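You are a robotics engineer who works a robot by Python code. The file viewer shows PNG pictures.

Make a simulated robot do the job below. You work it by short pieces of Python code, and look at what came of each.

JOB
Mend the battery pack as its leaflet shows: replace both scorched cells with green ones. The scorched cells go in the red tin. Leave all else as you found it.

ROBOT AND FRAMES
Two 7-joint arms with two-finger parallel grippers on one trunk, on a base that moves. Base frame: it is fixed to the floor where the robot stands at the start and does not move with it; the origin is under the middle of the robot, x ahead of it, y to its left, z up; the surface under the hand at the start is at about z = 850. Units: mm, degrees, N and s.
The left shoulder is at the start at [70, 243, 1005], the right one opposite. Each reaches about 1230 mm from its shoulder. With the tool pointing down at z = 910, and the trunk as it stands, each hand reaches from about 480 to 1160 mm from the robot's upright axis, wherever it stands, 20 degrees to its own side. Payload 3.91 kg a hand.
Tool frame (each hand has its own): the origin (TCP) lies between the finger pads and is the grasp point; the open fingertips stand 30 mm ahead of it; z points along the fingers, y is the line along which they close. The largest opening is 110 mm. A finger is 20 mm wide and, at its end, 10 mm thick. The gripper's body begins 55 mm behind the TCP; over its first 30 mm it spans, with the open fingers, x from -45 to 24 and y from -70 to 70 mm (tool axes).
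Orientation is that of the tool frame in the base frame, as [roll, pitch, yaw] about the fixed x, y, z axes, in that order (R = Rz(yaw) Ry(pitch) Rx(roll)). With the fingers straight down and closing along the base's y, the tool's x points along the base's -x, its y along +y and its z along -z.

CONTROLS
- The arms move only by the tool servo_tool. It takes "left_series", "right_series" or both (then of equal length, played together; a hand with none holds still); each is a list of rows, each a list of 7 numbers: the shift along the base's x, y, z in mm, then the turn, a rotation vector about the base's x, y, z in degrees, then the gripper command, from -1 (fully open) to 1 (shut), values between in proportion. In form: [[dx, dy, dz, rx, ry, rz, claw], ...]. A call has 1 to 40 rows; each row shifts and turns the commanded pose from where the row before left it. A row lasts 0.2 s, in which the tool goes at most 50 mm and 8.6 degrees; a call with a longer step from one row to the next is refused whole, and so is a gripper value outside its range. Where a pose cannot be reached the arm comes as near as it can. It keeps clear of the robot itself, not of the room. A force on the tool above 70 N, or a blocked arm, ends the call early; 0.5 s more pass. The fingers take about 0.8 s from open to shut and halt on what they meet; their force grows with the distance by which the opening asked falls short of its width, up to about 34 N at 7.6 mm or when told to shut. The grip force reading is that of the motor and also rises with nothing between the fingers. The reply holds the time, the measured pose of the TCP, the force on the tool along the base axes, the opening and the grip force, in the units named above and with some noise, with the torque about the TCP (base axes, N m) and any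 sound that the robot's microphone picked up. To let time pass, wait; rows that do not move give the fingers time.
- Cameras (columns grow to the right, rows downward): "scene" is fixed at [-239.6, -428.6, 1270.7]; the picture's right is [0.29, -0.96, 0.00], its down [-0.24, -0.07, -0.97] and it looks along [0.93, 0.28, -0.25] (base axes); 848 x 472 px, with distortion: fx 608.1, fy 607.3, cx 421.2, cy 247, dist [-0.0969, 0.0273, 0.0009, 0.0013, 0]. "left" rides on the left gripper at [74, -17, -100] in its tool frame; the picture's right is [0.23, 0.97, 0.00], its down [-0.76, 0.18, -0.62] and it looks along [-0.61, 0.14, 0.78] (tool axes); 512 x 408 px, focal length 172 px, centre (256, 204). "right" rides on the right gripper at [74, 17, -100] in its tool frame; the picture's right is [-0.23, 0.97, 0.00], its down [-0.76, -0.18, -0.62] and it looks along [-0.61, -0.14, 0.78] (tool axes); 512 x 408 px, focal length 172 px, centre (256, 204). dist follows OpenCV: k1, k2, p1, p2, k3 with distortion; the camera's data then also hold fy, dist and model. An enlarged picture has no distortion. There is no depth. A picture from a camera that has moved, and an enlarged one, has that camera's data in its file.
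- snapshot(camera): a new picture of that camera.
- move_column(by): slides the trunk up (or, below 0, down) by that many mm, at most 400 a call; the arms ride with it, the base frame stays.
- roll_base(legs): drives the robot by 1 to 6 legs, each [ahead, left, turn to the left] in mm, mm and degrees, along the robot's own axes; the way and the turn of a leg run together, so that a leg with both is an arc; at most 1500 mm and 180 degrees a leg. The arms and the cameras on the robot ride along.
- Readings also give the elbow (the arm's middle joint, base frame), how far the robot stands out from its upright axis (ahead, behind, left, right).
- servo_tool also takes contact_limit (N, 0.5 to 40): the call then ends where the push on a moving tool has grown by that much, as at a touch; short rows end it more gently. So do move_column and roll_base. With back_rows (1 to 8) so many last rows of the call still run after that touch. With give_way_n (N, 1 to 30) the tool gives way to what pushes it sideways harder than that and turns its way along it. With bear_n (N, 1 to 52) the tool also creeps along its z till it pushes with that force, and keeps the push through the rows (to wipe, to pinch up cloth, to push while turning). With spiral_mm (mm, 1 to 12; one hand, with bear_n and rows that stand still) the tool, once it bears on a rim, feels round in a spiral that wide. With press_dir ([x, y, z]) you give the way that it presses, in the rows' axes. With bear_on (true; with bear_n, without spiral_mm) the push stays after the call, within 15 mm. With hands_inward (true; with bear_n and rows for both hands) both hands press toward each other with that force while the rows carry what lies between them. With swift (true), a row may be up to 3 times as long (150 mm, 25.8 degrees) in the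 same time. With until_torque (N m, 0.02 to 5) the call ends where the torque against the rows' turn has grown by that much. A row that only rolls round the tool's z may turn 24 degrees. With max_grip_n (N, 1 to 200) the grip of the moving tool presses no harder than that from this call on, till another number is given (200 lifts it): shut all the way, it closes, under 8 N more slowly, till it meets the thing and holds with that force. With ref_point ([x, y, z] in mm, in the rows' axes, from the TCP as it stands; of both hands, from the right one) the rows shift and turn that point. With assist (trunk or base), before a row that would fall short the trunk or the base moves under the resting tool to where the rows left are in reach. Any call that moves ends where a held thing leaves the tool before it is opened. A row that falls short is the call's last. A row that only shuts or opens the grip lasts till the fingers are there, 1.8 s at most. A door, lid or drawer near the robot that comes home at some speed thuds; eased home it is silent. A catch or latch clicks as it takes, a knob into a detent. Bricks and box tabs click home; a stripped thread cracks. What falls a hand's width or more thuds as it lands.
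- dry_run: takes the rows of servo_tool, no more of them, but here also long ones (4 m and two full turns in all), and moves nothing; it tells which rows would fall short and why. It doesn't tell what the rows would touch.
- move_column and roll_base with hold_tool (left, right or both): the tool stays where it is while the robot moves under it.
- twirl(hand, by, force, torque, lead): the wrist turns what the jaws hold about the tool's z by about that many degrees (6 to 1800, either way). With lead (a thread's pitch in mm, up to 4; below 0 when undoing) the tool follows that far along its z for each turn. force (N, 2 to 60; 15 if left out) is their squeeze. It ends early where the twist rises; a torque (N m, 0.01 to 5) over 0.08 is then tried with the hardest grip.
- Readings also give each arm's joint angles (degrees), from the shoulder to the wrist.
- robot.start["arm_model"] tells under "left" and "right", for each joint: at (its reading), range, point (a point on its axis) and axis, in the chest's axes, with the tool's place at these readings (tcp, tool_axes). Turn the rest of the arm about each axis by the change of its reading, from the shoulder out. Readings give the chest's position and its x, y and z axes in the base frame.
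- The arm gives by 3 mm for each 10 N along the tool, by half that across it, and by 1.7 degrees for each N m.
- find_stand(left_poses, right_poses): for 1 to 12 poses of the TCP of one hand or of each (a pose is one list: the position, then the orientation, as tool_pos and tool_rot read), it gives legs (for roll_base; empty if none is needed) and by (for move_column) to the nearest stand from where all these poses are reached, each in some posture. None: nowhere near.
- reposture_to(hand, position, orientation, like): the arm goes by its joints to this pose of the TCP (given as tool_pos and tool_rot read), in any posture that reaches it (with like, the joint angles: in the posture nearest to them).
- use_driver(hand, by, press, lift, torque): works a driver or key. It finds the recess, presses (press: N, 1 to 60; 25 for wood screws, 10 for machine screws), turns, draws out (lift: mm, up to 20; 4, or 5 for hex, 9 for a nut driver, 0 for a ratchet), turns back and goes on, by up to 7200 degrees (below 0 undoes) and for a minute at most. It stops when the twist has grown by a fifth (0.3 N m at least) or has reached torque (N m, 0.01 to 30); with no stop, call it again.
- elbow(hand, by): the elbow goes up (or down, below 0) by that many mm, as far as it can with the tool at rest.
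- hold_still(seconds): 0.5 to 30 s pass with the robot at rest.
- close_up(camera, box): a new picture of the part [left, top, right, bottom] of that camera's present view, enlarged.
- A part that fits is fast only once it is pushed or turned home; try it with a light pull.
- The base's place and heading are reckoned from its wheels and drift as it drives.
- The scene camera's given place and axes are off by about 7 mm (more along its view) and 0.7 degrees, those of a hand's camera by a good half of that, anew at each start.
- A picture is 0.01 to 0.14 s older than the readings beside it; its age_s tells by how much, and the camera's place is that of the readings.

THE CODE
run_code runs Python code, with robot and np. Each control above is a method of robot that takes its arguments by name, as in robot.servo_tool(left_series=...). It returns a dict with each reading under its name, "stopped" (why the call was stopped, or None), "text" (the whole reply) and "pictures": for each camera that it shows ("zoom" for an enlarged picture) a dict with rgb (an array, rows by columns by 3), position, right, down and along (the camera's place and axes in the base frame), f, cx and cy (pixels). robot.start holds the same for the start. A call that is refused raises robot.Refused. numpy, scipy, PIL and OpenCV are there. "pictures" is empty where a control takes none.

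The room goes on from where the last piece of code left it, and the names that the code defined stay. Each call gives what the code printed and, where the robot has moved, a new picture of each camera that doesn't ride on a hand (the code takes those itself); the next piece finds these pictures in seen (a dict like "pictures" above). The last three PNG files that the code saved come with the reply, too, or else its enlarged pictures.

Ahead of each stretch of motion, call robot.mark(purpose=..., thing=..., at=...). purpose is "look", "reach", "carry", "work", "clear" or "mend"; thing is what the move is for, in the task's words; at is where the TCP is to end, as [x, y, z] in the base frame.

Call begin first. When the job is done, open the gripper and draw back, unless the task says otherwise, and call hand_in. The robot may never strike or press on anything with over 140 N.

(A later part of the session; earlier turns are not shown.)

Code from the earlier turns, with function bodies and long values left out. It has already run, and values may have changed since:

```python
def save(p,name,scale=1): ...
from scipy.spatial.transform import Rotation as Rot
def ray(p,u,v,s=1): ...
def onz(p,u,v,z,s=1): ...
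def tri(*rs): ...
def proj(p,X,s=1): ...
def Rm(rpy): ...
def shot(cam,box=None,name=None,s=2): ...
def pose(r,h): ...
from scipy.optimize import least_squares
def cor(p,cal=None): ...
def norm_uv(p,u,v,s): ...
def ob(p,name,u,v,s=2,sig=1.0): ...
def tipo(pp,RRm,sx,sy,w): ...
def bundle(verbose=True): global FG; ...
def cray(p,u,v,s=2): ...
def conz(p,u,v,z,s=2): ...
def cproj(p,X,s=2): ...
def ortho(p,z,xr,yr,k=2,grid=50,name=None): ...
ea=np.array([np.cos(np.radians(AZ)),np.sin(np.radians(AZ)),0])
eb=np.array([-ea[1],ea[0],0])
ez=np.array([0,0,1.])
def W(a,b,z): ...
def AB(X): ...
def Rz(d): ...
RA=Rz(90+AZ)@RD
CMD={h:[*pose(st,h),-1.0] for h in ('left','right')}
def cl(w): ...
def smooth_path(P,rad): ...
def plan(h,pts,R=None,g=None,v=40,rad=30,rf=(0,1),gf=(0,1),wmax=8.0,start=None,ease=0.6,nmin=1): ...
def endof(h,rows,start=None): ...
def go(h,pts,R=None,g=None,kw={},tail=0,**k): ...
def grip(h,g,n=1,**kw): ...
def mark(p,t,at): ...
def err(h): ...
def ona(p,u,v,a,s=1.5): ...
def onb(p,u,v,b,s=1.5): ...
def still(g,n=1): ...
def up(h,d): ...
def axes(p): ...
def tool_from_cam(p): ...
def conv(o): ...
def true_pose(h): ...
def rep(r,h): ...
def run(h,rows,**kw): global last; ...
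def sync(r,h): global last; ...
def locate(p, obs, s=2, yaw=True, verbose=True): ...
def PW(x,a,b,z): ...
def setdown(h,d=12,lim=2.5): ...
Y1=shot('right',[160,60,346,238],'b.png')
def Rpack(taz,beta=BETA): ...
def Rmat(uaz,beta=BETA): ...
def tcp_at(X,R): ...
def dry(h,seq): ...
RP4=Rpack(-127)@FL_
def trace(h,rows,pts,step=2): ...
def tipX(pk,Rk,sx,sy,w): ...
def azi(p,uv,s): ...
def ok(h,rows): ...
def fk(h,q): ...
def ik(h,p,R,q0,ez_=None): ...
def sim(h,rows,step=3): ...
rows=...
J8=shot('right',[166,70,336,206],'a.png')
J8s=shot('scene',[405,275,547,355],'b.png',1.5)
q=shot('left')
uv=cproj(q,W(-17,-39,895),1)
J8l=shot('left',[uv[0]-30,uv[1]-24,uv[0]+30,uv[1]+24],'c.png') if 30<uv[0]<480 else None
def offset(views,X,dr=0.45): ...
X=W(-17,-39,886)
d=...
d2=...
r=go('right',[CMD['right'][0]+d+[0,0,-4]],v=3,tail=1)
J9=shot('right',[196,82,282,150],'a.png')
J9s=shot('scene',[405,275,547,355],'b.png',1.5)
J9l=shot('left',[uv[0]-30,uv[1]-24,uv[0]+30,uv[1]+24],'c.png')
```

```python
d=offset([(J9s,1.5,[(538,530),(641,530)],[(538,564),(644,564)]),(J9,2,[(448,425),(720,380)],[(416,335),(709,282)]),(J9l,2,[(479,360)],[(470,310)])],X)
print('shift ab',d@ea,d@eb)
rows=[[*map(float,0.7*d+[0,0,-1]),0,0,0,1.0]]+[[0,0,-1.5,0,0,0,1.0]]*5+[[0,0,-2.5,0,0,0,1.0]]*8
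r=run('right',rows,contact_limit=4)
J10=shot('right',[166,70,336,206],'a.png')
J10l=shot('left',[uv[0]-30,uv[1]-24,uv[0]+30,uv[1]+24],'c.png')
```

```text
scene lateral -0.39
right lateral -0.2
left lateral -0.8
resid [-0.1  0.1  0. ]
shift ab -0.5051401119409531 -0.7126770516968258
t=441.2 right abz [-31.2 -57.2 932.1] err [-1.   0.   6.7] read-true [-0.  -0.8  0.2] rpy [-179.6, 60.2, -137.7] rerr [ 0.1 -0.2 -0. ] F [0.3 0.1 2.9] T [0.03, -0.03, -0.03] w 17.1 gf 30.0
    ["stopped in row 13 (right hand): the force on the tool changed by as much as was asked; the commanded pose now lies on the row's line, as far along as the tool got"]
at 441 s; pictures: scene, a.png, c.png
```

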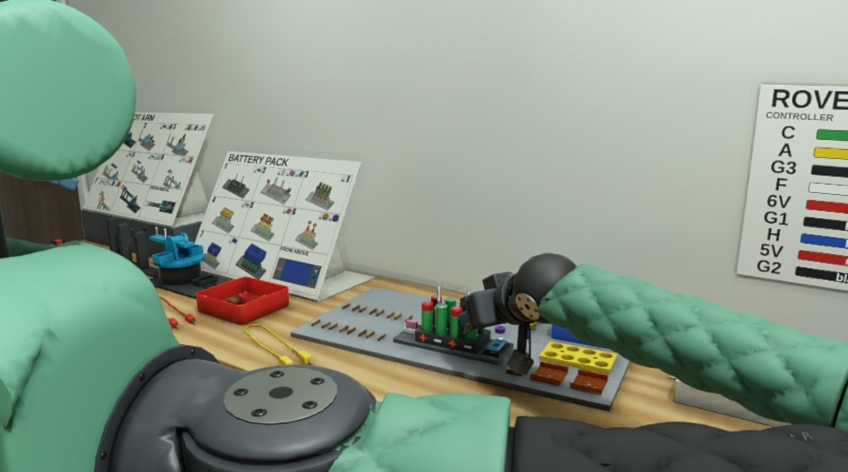

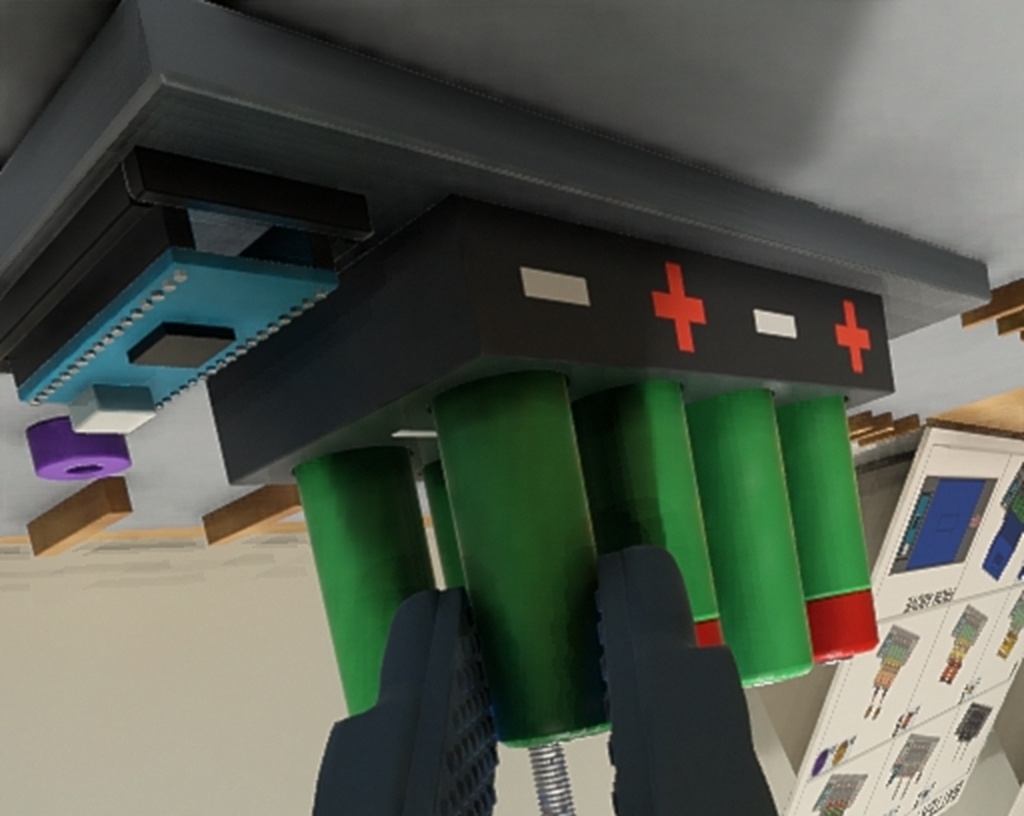

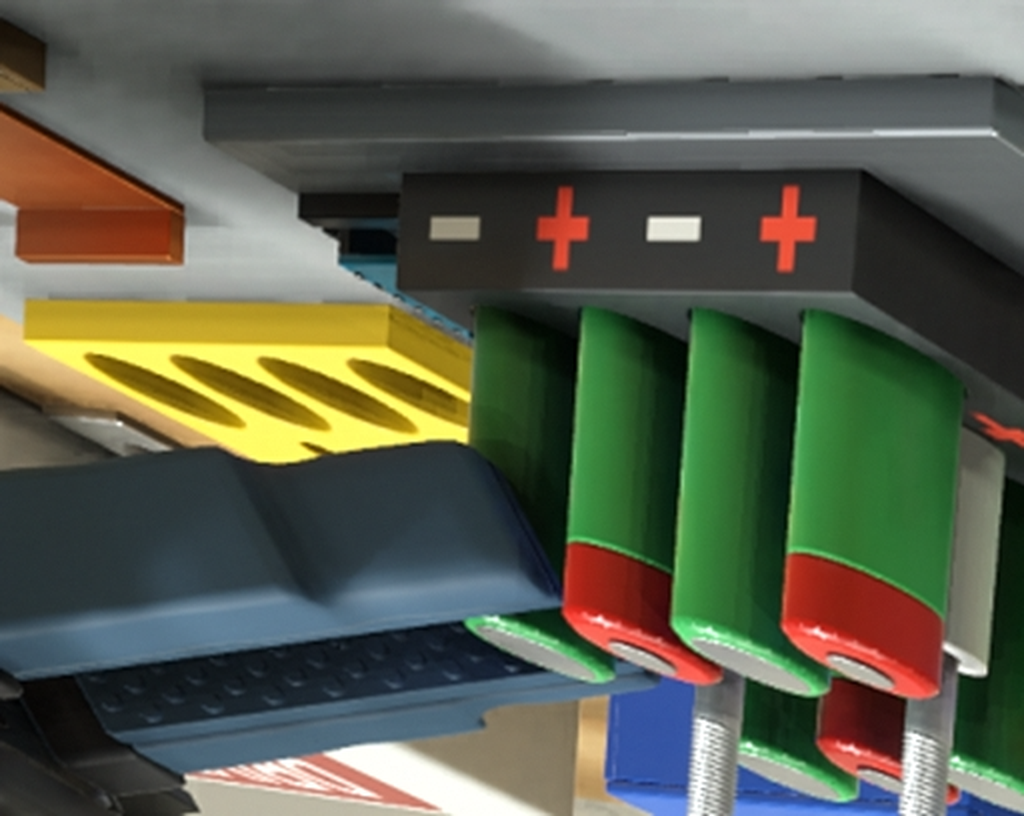

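```python
mark('clear','second green cell',CMD['right'][0]-35*RP4[:,2])
grip('right',cl(32))
yp=W(41.3,-197,891.8)
rows=plan('right',[CMD['right'][0]-32*RP4[:,2]+[0,0,10],yp+[0,0,90],yp+[0,0,22]],RA,cl(72),rad=[25,45],rf=(0.15,0.85),gf=(0.35,0.8))
mark('reach','yellow holder plate',yp)
if ok('right',rows):
    trace('right',rows,dict(tip=[0,0,30],cam=[110,17,-119]),3); r=run('right',rows); print(r['right_elbow'])
Y2=shot('right',[160,60,346,238],'a.png')
Y2s=shot('scene',[385,275,527,355],'b.png',1.5)
```

```text
t=442.4 right abz [-30.5 -56.9 932. ] err [ 0.6  0.4 -0. ] read-true [ 1.1 -1.  -0.2] rpy [-179.7, 60.1, -137.6] rerr [0.  0.1 0. ] F [0.2 0.1 0.3] T [0.02, -0.03, -0.01] w 31.9 gf 0.1
16 every row is in reach
0 tip [-14.8 -36.2 917.1] cam [-139.3 -172.7  895.8]
3 tip [-24.6 -50.3 931.5] cam [-146.3 -190.2  917.2]
6 tip [-13.5 -91.8 942.5] cam [-113.7 -245.5  973.3]
9 tip [  20.3 -151.4  947.2] cam [ -42.6 -300.1 1039.6]
12 tip [  41.8 -193.   919.3] cam [  12.5 -316.7 1055. ]
15 tip [  41.3 -197.   889.7] cam [  24.3 -307.  1038.7]
16 tip [  41.3 -197.   883.8] cam [  24.3 -307.  1032.8]
t=446.1 right abz [  40.8 -196.2  912.9] err [-0.5  0.8 -0.9] read-true [ 0.5 -0.9  0.3] rpy [180.0, -0.1, -101.0] rerr [-0.1 -0.  -0.1] F [-0.1 -0.4 -0.5] T [0.0, -0.04, -0.01] w 71.9 gf 0.0
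[263.7, -748.7, 1039.8]
at 446 s; pictures: scene, a.png, b.png
```

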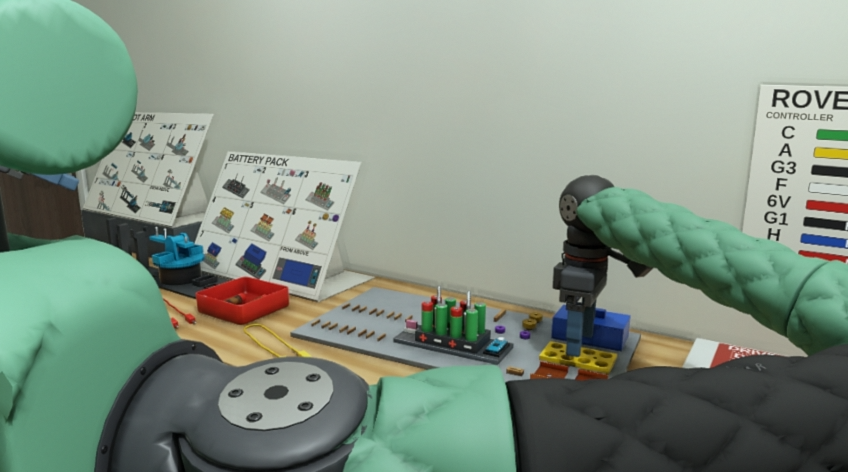

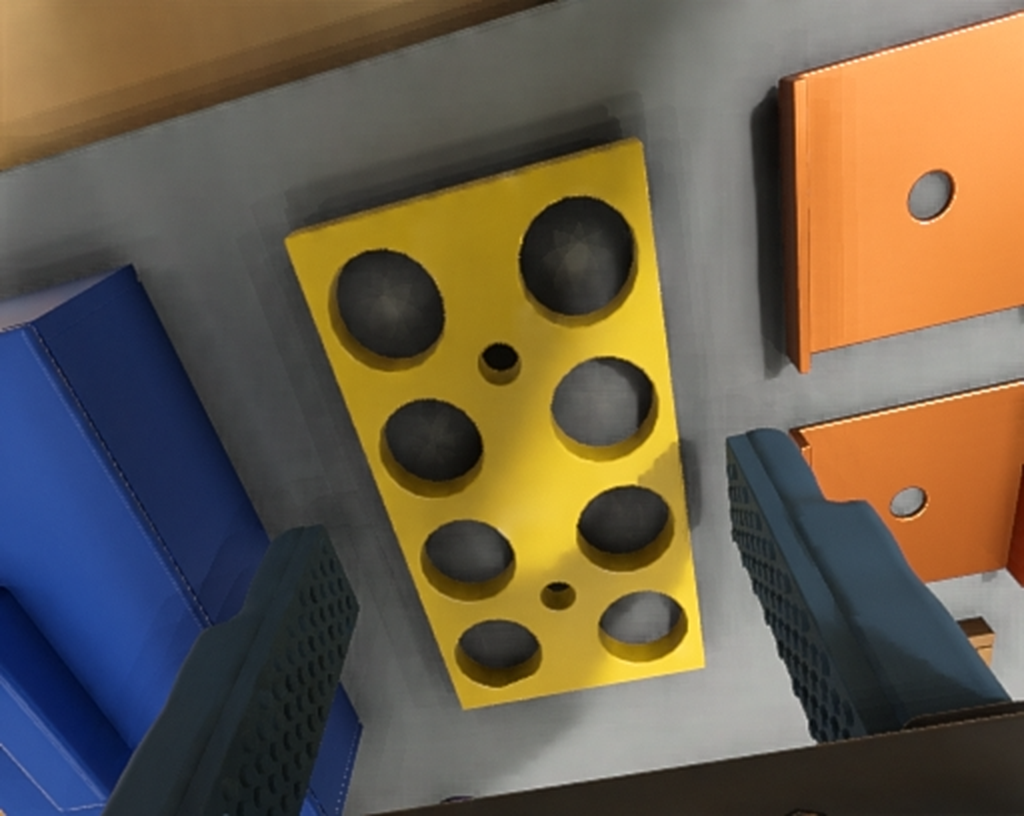

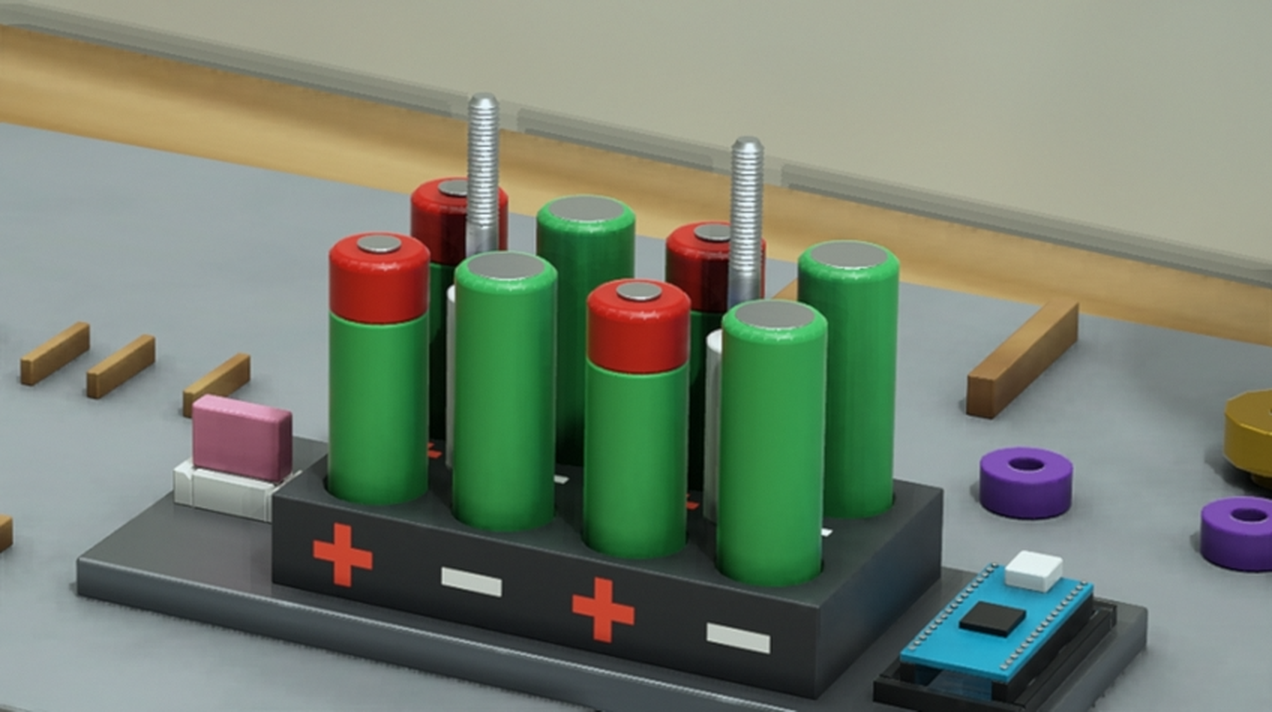

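```python
def fitpart(p,pts,uvs,X0,s=2,zsig=1.0):
    pts=np.array(pts,float); uvs=np.array(uvs,float); B=np.stack([ea,eb,ez],1)
    def res(x):
        P=X0+x[:3]+(Rz(x[3])@B@pts.T).T
        return np.append(((cproj(p,P,s)-uvs)/1.5).ravel(),x[2]/zsig)
    x=least_squares(res,np.zeros(4)).x
    print('part at',AB(X0+x[:3]),'yaw',round(x[3],2),'res',np.round(res(x)[:-1]*1.5).tolist()); return X0+x[:3],x[3]
YP=[(-29.9,-54,0),(29.9,-54,0),(29.9,54,0),(-29.9,54,0),(0,-26,0),(0,26,0)]
Xy,yy=fitpart(Y2,YP,[(643,141),(285,240),(464,709),(705,667),(500,363),(558,595)],W(41,-197,868.3))
Xy0,yy0=fitpart(Y1,YP,[(659,162),(247,272),(455,773),(720,731),(494,411),(559,657)],W(1,-1,972.5))
pk,Rk=tool_from_cam(Y1); print('old hold: top centre in tool',Rk.T@(Xy0-pk))
```

```text
part at [  40.2 -196.5  867.6] yaw -0.2 res [-0.0, 0.0, -0.0, -1.0, -0.0, 0.0, 0.0, -0.0, 1.0, 1.0, 1.0, 0.0]
part at [  1.3  -1.9 972.3] yaw -0.26 res [0.0, 0.0, -1.0, -0.0, 0.0, 1.0, -0.0, -0.0, 1.0, -0.0, 0.0, -0.0]
old hold: top centre in tool [ 0.1  0.1 23.6]
at 446 s; pictures: none, as the robot has not moved
```

```python
r=go('right',[Xy+[0,0,23.8]],Rz(yy)@RA,v=5,ease=0.3,kw=dict(contact_limit=4))
r=grip('right',1,max_grip_n=20)
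Y3=shot('right',[160,60,346,238])
mark('carry','yellow holder plate',W(0,-1,952))
hov=W(0,-1,993.5)
if 58<r['right_width']<61:
    r=go('right',[up('right',125),hov+[0,0,22],hov],Rz(-0.2)@RA,rad=[55,18])
Y4=shot('right',[160,60,346,238],'a.png')
Y4s=shot('scene',[385,255,527,335],'b.png',1.5)
LB=[46,44,116,100]
Y4l=shot('left',LB,'c.png')
```

```text
t=447.7 right abz [  39.6 -197.7  892.7] err [-0.6 -1.3  1.3] read-true [ 1.2 -1.5  0.2] rpy [-179.9, 0.0, -101.0] rerr [-0.1  0.1 -0. ] F [-0.6 -0.4  0.5] T [0.0, 0.05, 0.04] w 71.9 gf 0.2
t=448.8 right abz [  39.8 -198.1  891.9] err [ 0.2 -0.3 -0.8] read-true [ 1.3 -1.1  1.1] rpy [179.9, -0.1, -101.0] rerr [-0.1  0.1  0.1] F [ 0.1 -0.1 -0.1] T [0.02, 0.03, 0.01] w 59.4 gf 21.0
t=452.4 right abz [  0.8   0.2 993.7] err [0.8 1.2 0.2] read-true [ 0.3 -1.5 -1.1] rpy [-179.9, 0.4, -101.1] rerr [ 0.4 -0.1 -0. ] F [ 0.6 -0.4  0.3] T [0.01, 0.01, 0.02] w 59.4 gf 20.5
at 452 s; pictures: scene, a.png, b.png, c.png
```

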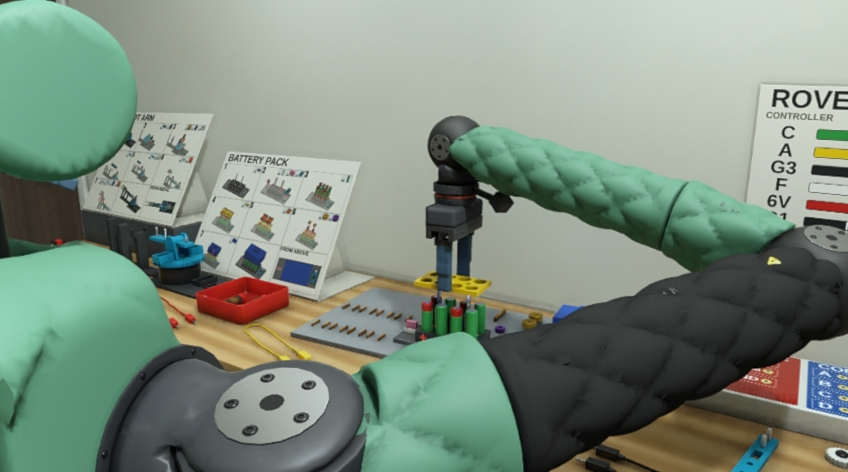

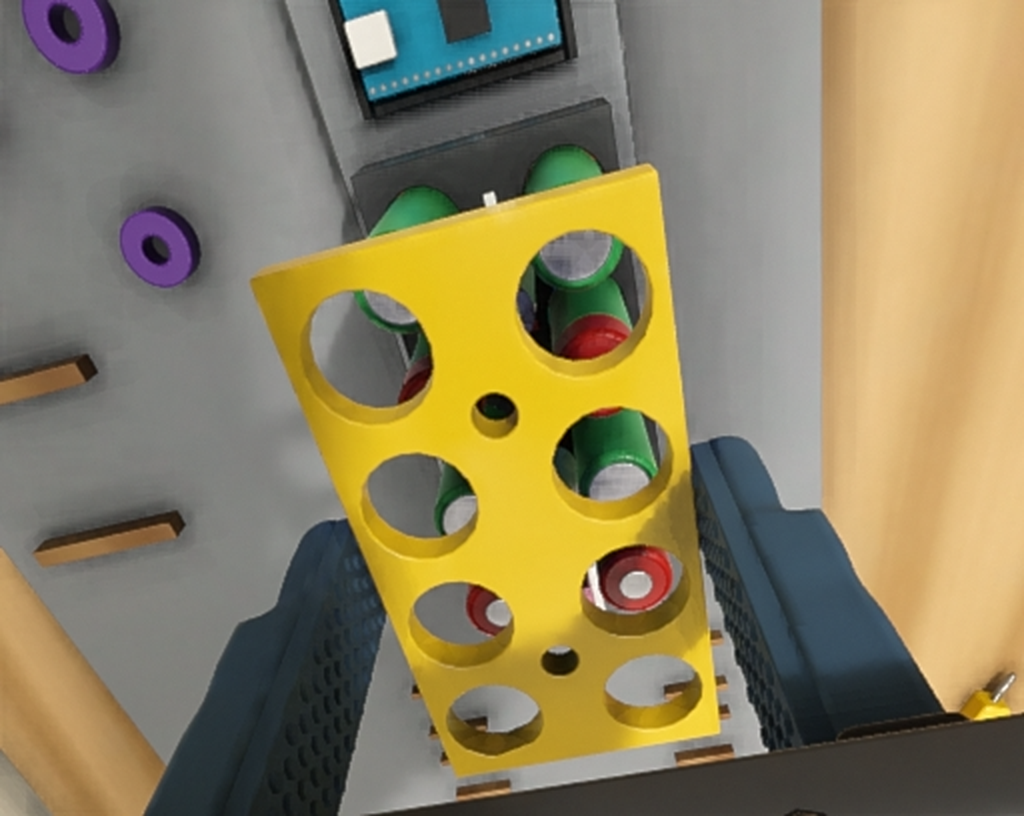

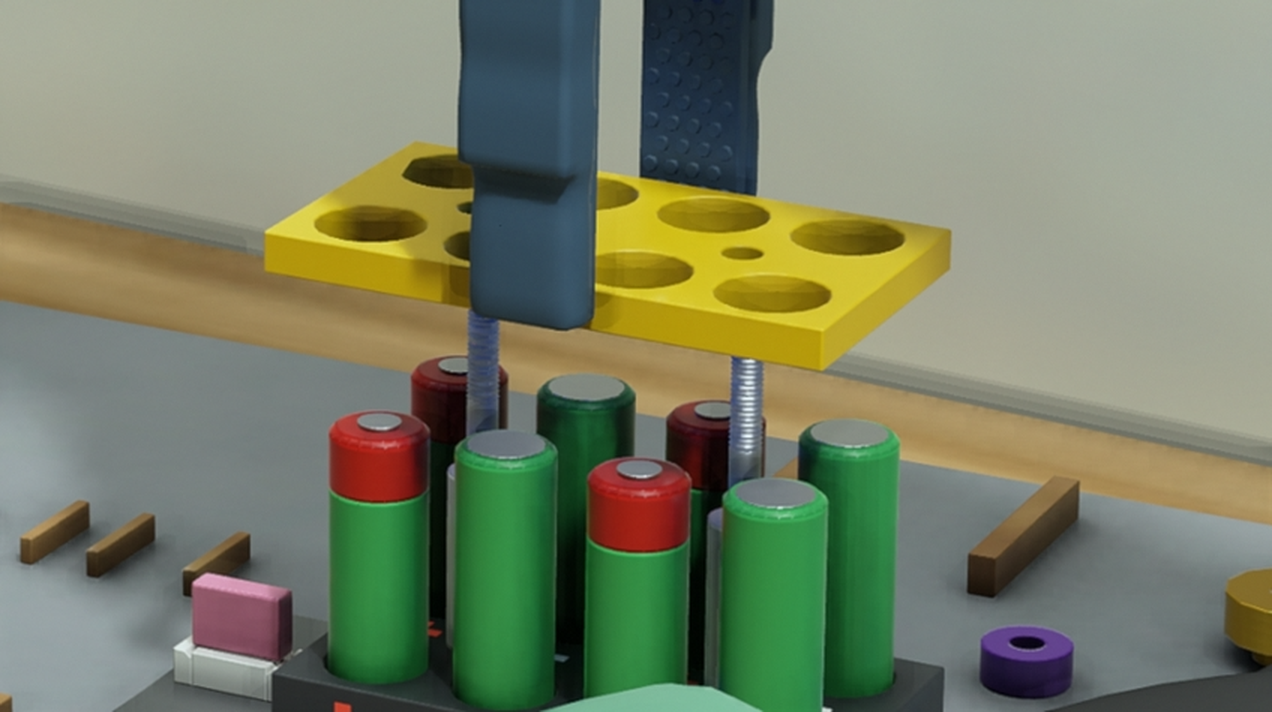

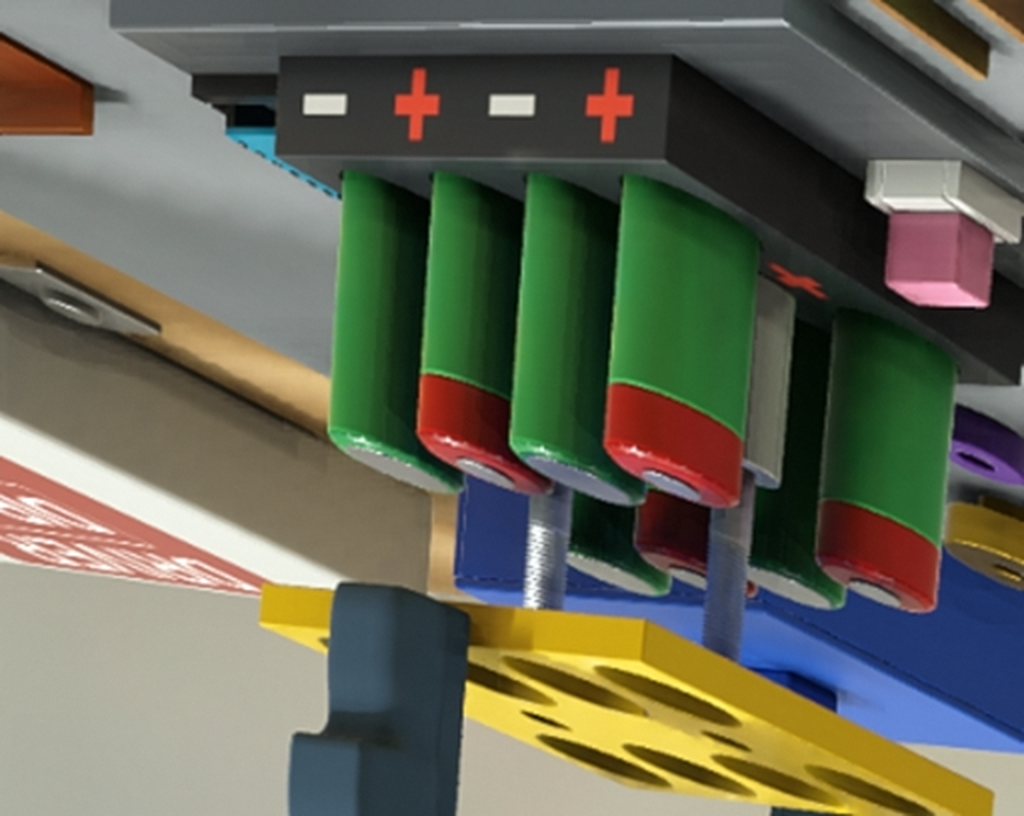

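```python
XR=W(0,-27,958); XL=W(0,25,958)
def off2(views,X):
    A=[];B=[]
    for p,s,ce,ho in views:
        ac=azi(p,ce,s); ah=azi(p,ho,s); D=np.linalg.norm((X-cor(p)['position'])[:2]); A.append([-np.sin(ah),np.cos(ah)]); B.append((ah-ac)*D)
    d=np.linalg.lstsq(np.array(A),np.array(B),rcond=None)[0]; d=np.array([*d,0]); print('lateral',np.round(B,2).tolist(),'shift ab',round(d@ea,2),round(d@eb,2)); return d
dR=off2([(Y4s,1.5,(742.5,253),(747,365)),(Y4l,2,(546,720),(544,595))],XR)
dL=off2([(Y4s,1.5,(478.5,208),(483,322)),(Y4l,2,(726,741),(723,635))],XL)
Xy1,yy1=fitpart(Y4,YP,[(658,168),(251,281),(457,777),(719,734),(495,414),(560,660)],W(1,0,970))
x=locate(Y4,dict(kFR=(611,106),kBR=(351,181),F1=(636,585),B1=(498,612),F4=(575,250)))
print('plate in pack',AB(Xy1)-x[:3])
```

```text
lateral [-1.18, -1.41] shift ab -0.75 -1.59
lateral [-0.94, -1.52] shift ab -0.9 -1.47
part at [  0.8   1.2 970.1] yaw -0.34 res [1.0, 2.0, -3.0, -2.0, 0.0, -2.0, 1.0, -2.0, 1.0, 2.0, 0.0, -0.0]
pack shift [0.21, 0.3, -0.8, -0.27] res px {'kFR': [-5.0, 1.0], 'kBR': [2.0, -2.0], 'F1': [-1.0, 4.0], 'B1': [3.0, 2.0], 'F4': [-0.0, -5.0]}
tool in pack frame [  0.6  -0.1 994.5]
plate in pack [  0.6   0.9 970.9]
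at 452 s; pictures: none, as the robot has not moved
```

```python
d=(dR+dL)/2
rv=Rot.from_matrix(Rz(-0.2)@RA@CMD['right'][1].T).as_rotvec(degrees=True)
rows=[[*map(float,d),*map(float,rv),1.0],[0,0,-1,0,0,0,1.0]]+[[0,0,-1.5,0,0,0,1.0]]*4+[[0,0,-3.5,0,0,0,1.0]]*5+[[0,0,-2.0,0,0,0,1.0]]*12
r=run('right',rows,contact_limit=5)
Y5=shot('right',[160,60,346,238],'a.png')
Y5s=shot('scene',[385,265,527,345],'b.png',1.5)
```

```text
t=457.3 right abz [  0.5  -0.4 952.2] err [0.5 1.  6.9] read-true [ 0.4 -2.2  0.6] rpy [179.7, -0.3, -100.9] rerr [-0.4  0.3  0.1] F [-1.8 -0.7  1.7] T [0.04, 0.06, 0.03] w 59.4 gf 20.7
    ["stopped in row 22 (right hand): the force on the tool changed by as much as was asked; the commanded pose now lies on the row's line, as far along as the tool got"]
at 457 s; pictures: scene, a.png, b.png
```

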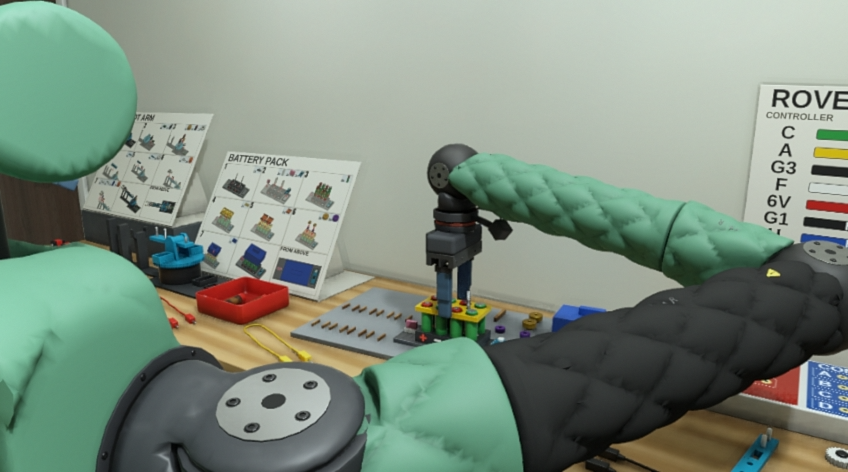

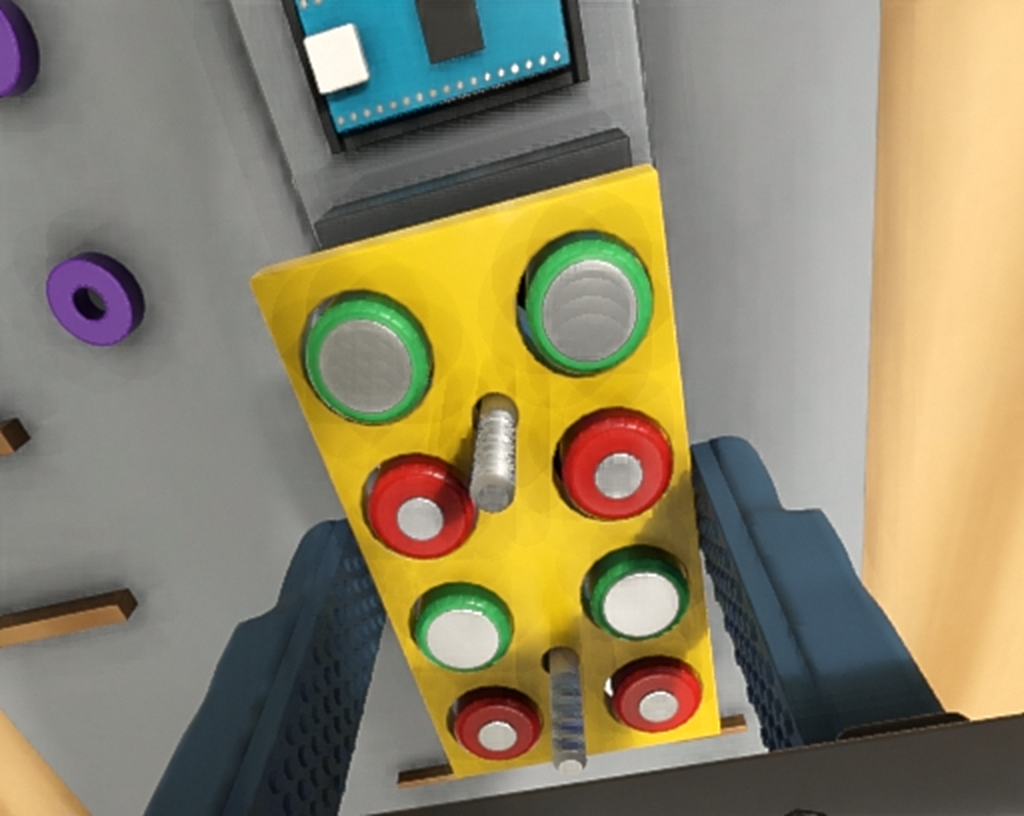

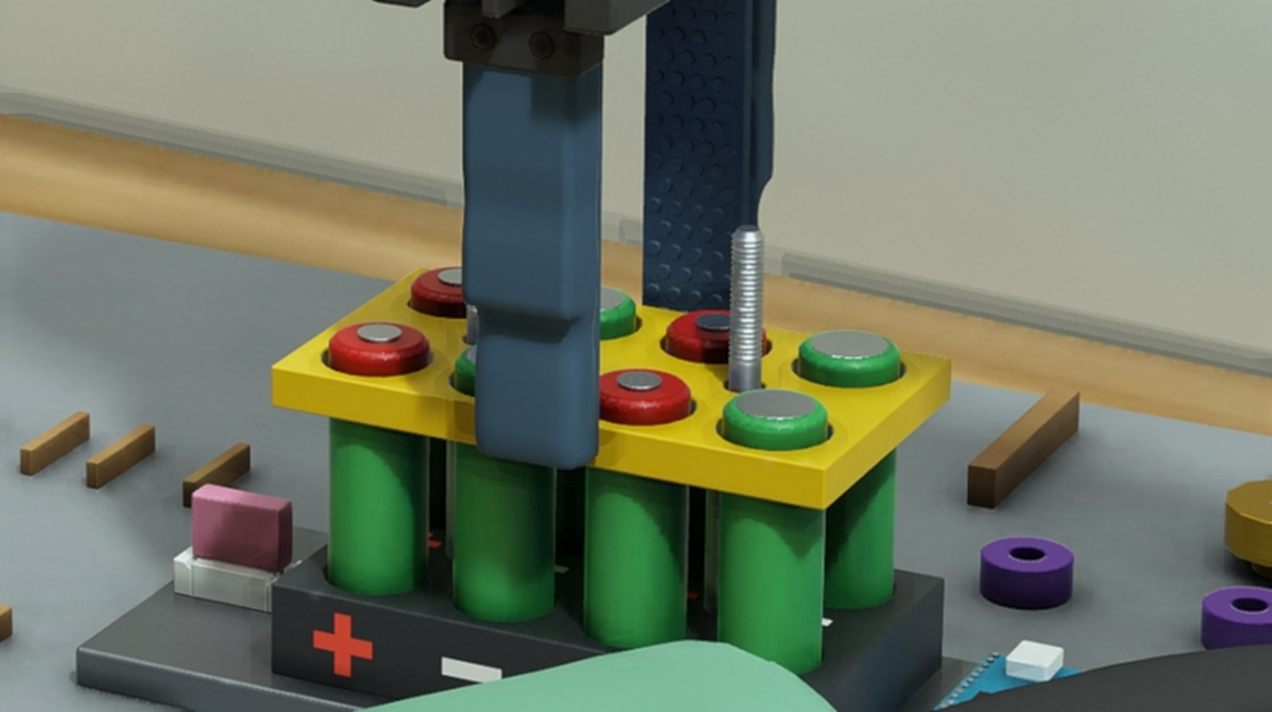

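```python
mark('clear','yellow holder plate',up('right',45))
grip('right',cl(72))
cp=W(-35.3,-231.5,891)
mark('reach','right copper plate',cp)
r=go('right',[up('right',62),cp+[0,0,105],cp+[0,0,20]],RA,cl(60),rad=[22,60],gf=(0.3,0.7))
C1=shot('right',[160,90,346,238],'a.png')
C1s=shot('scene',[385,275,527,355],'b.png',1.5)
```

```text
t=458.0 right abz [  0.2  -2.4 951.9] err [-0.3 -2.  -0.3] read-true [ 0.4 -0.2  0.4] rpy [180.0, -0.4, -101.3] rerr [-0.  -0.1 -0.3] F [-0.5  0.   0.1] T [0.0, -0.02, 0.02] w 72.6 gf 0.1
t=462.0 right abz [ -33.9 -229.6  911.6] err [1.4 1.9 0.6] read-true [-0.1 -1.7 -1. ] rpy [-179.9, 0.0, -100.8] rerr [0.1 0.1 0. ] F [0.2 0.2 0.5] T [0.0, 0.01, 0.0] w 59.4 gf 0.1
at 462 s; pictures: scene, a.png, b.png
```

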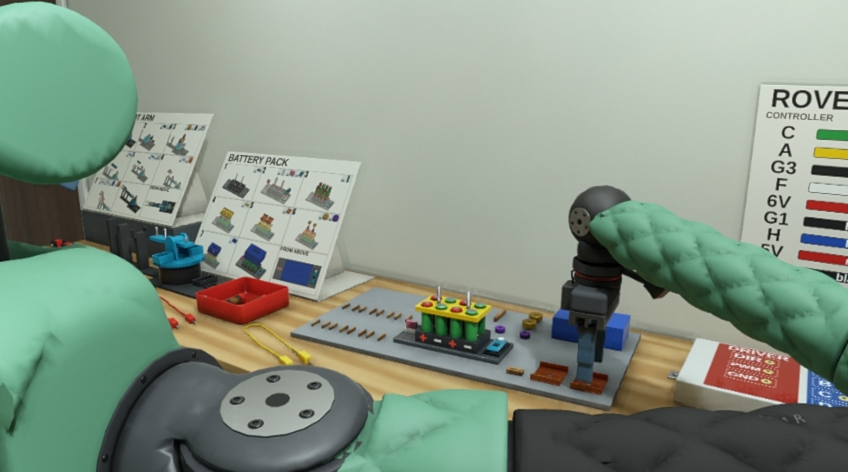

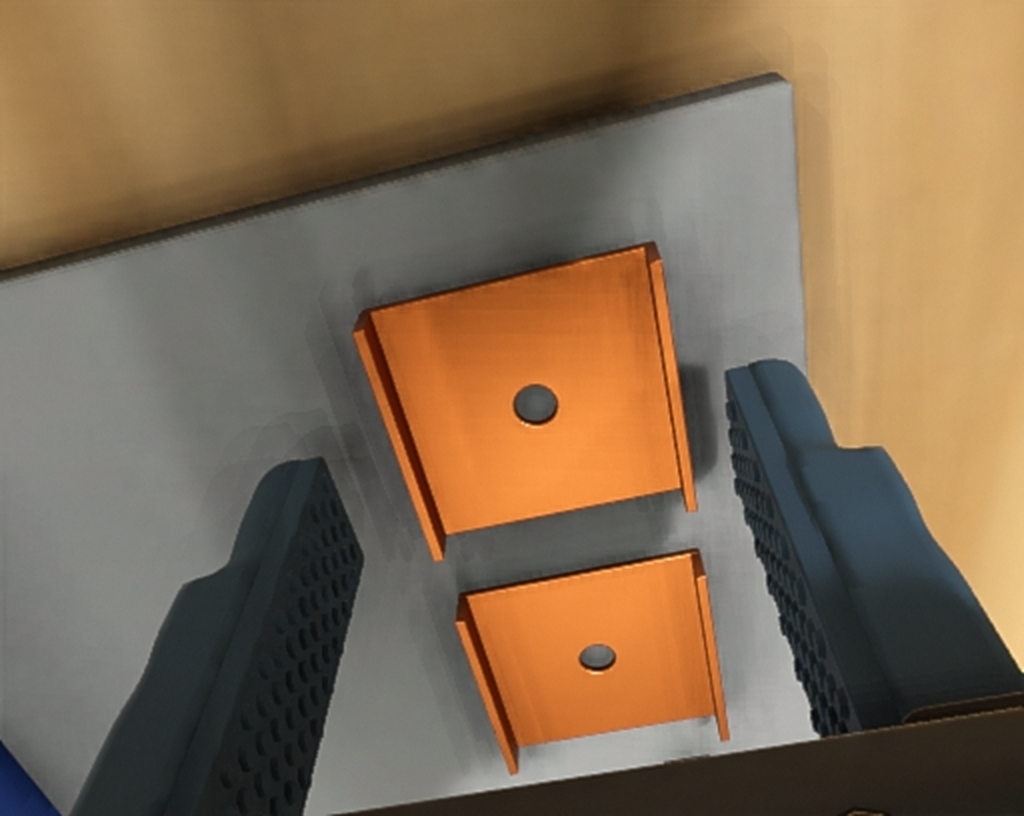

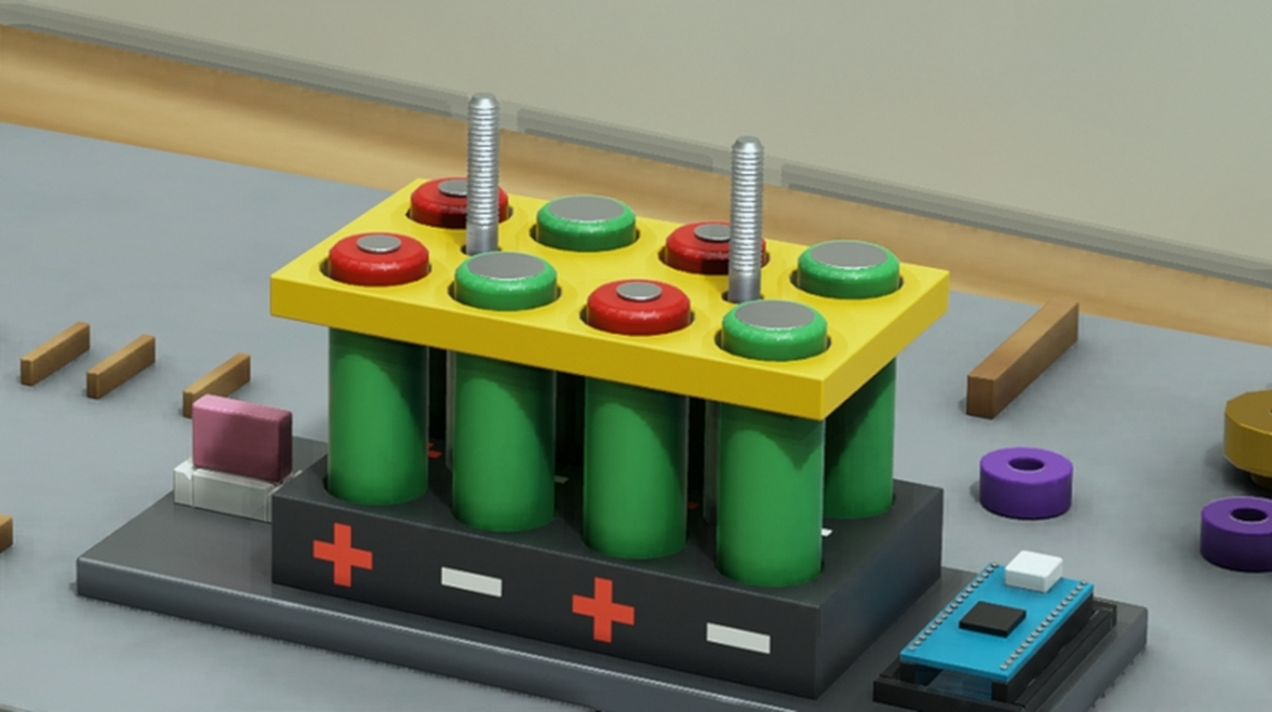

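```python
CP=[(-24,-22,8),(24,-22,8),(24,22,8),(-24,22,8),(0,0,0)]
Xc,yc=fitpart(C1,CP,[(661,260),(353,332),(435,561),(697,510),(535,404)],W(-35,-231,862))
r=go('right',[Xc+[0,0,30.6]],Rz(yc)@RA,v=5,ease=0.3,kw=dict(contact_limit=4))
r=grip('right',1,max_grip_n=15)
mark('carry','right copper plate',W(0,-27,966))
hov=W(0,-27,993.8)
if 46<r['right_width']<50:
    r=go('right',[up('right',125),hov+[0,0,22],hov],Rz(-0.2)@RA,rad=[55,18])
C2=shot('right',[160,90,346,238],'a.png')
C2s=shot('scene',[385,255,527,335],'b.png',1.5)
C2l=shot('left',LB,'c.png')
```

```text
part at [ -34.8 -231.1  861.5] yaw -0.13 res [1.0, -0.0, -0.0, 0.0, -1.0, -0.0, -0.0, -1.0, 0.0, 1.0]
t=463.6 right abz [ -34.1 -233.4  893. ] err [ 0.7 -2.3  0.9] read-true [-0.4 -1.8 -1.1] rpy [179.8, 0.1, -100.8] rerr [0.1 0.1 0.1] F [-0.1 -0.3  0.2] T [0.01, 0.0, 0.0] w 59.4 gf 0.1
t=464.8 right abz [ -36.2 -233.7  892.1] err [-2.1 -0.3 -0.9] read-true [0.6 0.5 0.3] rpy [-180.0, 0.2, -100.9] rerr [ 0.1 -0.2 -0. ] F [ 0.  -0.2  0. ] T [-0.03, 0.02, 0.0] w 47.4 gf 13.4
t=468.6 right abz [  0.4 -24.6 991. ] err [ 0.4  2.4 -2.8] read-true [ 1.  -2.   2.6] rpy [-179.7, -0.2, -100.9] rerr [-0.3 -0.2  0.2] F [-0.7 -1.1 -0.9] T [0.01, -0.01, 0.04] w 47.3 gf 12.5
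at 469 s; pictures: scene, a.png, b.png, c.png
```

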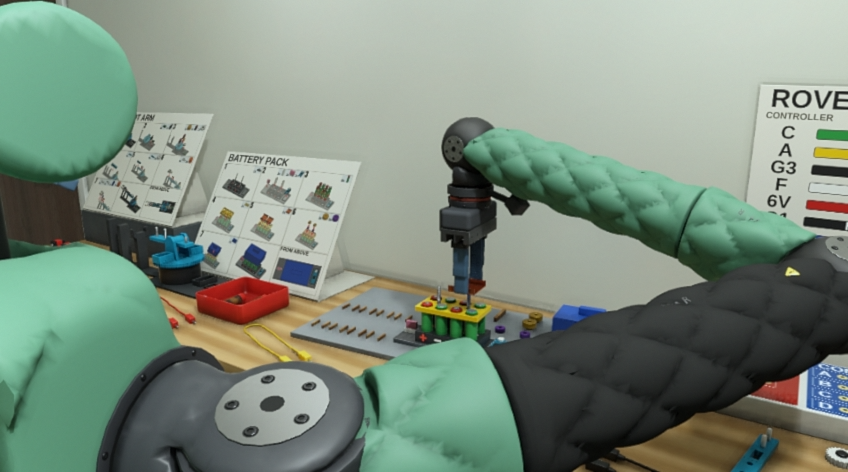

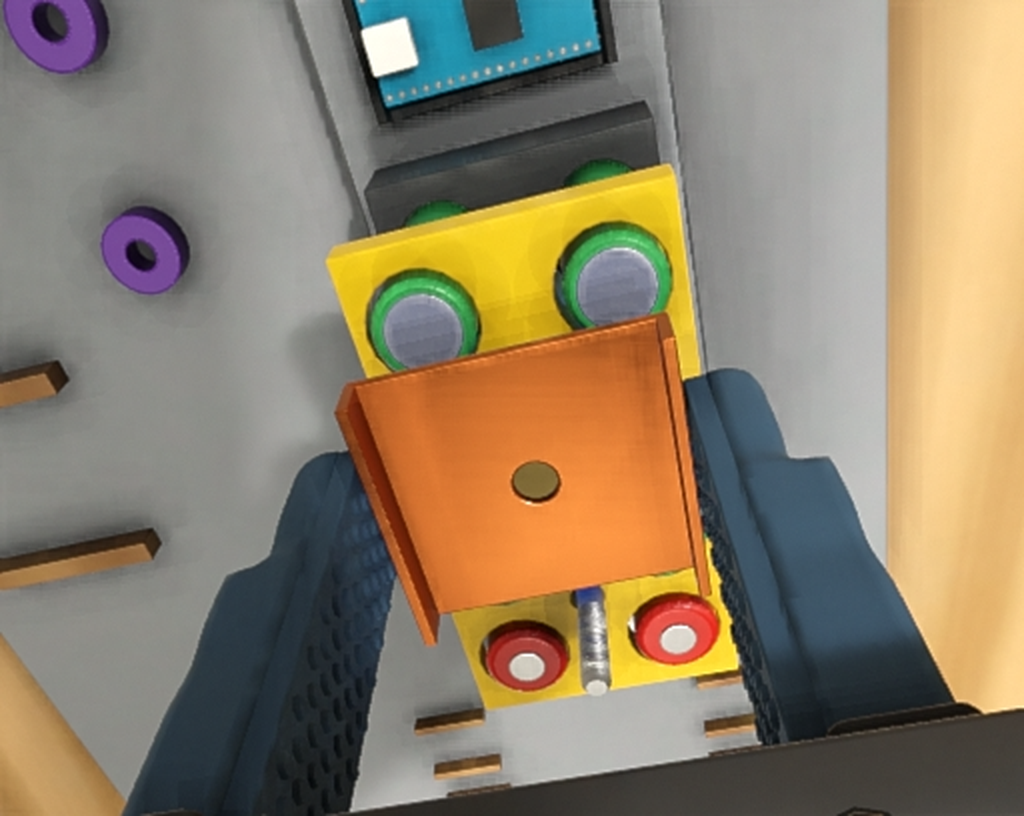

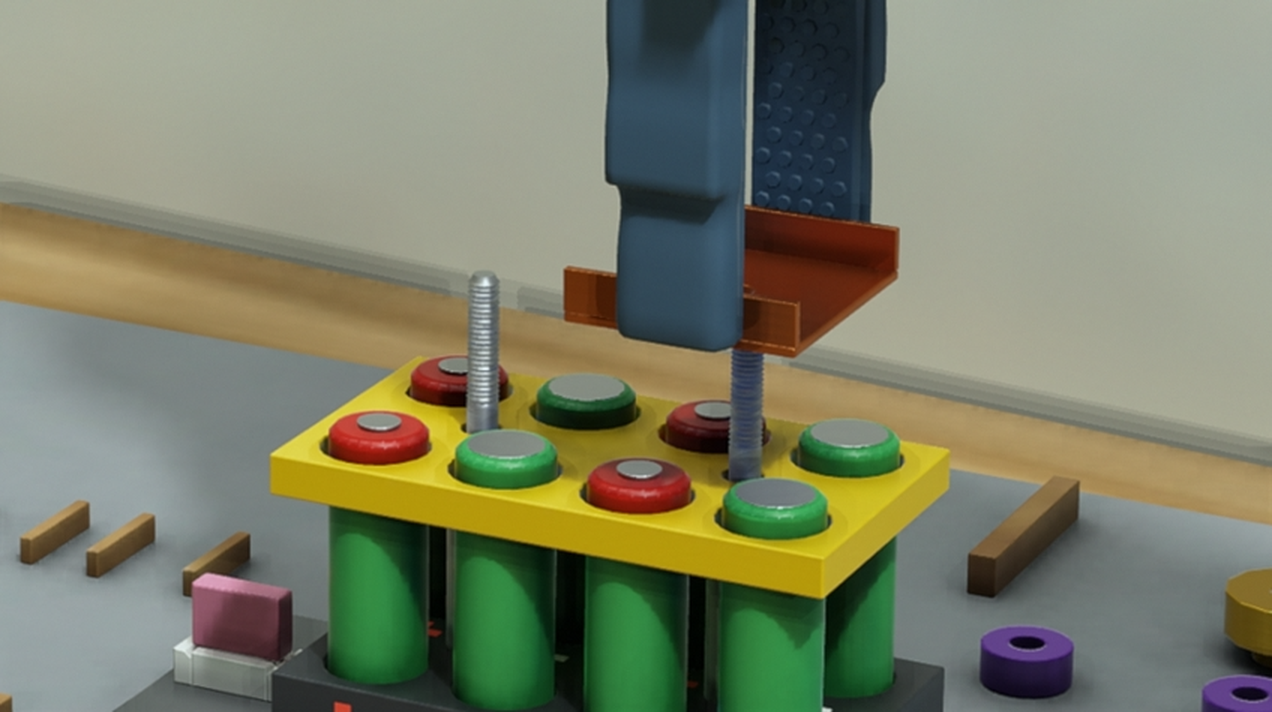

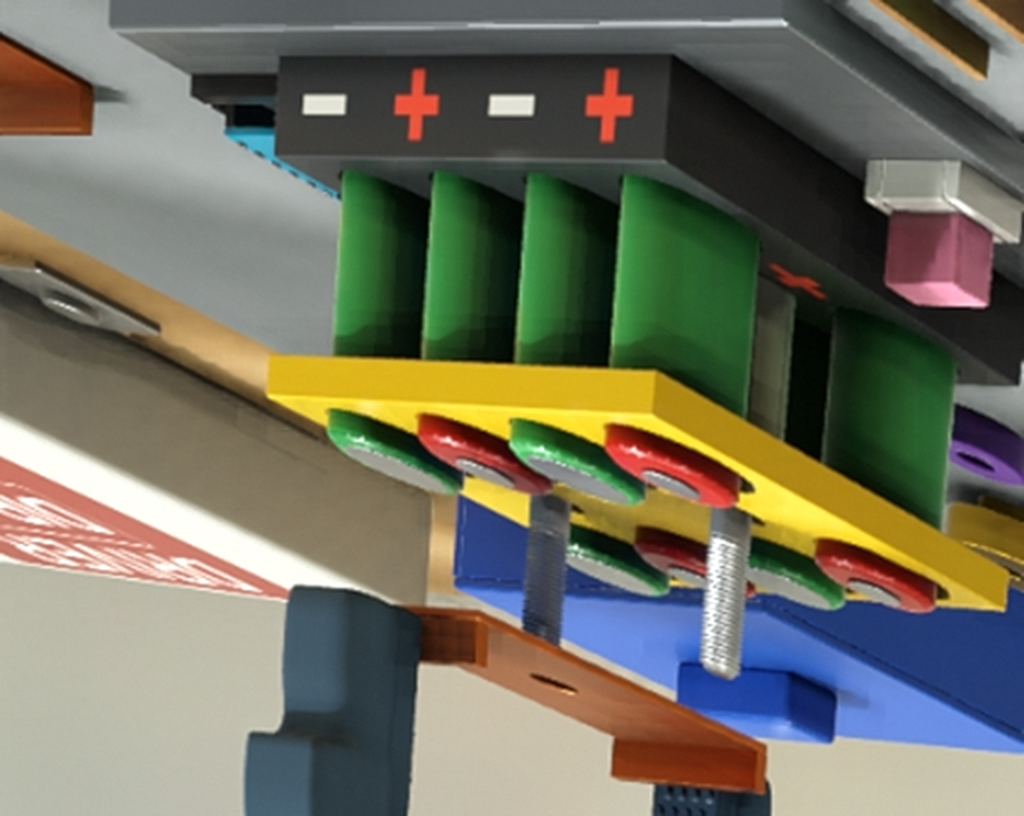

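```python
d=off2([(C2s,1.5,(735.3,290),(747.3,365)),(C2l,2,(554,684),(542.5,620))],XR)
Xc,yc=fitpart(C2,CP,[(675,338),(335,413),(430,646),(710,593),(536,482)],W(0,-25,960.5))
x=locate(C2,dict(kFR=(653,116),kBR=(365,191),F1=(679,638),B1=(526,667),F4=(618,286),B4=(422,331),studL=(596,688),yFR=(675,173),yBR=(327,261),yBL=(488,708)))
print('plate in pack',AB(Xc)-x[:3])
r=go('right',[CMD['right'][0]+d],Rz(-0.2)@RA,v=3,tail=1)
C3=shot('right',[160,90,346,238],'a.png')
C3s=shot('scene',[385,255,527,335],'b.png',1.5)
C3l=shot('left',LB,'c.png')
```

```text
lateral [-2.37, -2.18] shift ab -0.89 -2.94
part at [  0.7 -22.2 960. ] yaw 0.17 res [-1.0, -1.0, 1.0, -0.0, -2.0, -0.0, 1.0, 1.0, 0.0, 1.0]
pack shift [-0.11, -0.56, -1.48, 0.02] res px {'kFR': [-5.0, 1.0], 'kBR': [1.0, -2.0], 'F1': [-0.0, 3.0], 'B1': [0.0, 1.0], 'F4': [-2.0, 4.0], 'B4': [0.0, 4.0], 'studL': [0.0, -1.0], 'yFR': [2.0, -4.0], 'yBR': [-0.0, -5.0], 'yBL': [1.0, 0.0]}
tool in pack frame [  0.5 -24.1 992.5]
plate in pack [  0.8 -21.7 961.4]
t=469.5 right abz [  0.5 -28.  992.5] err [ 1.1 -0.4  1.5] read-true [-0.8 -1.8  0.3] rpy [179.7, -0.2, -101.3] rerr [-0.2  0.2 -0.3] F [-0.2  0.5 -0.2] T [0.0, -0.01, -0.01] w 47.3 gf 12.3
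at 470 s; pictures: scene, a.png, b.png, c.png
```

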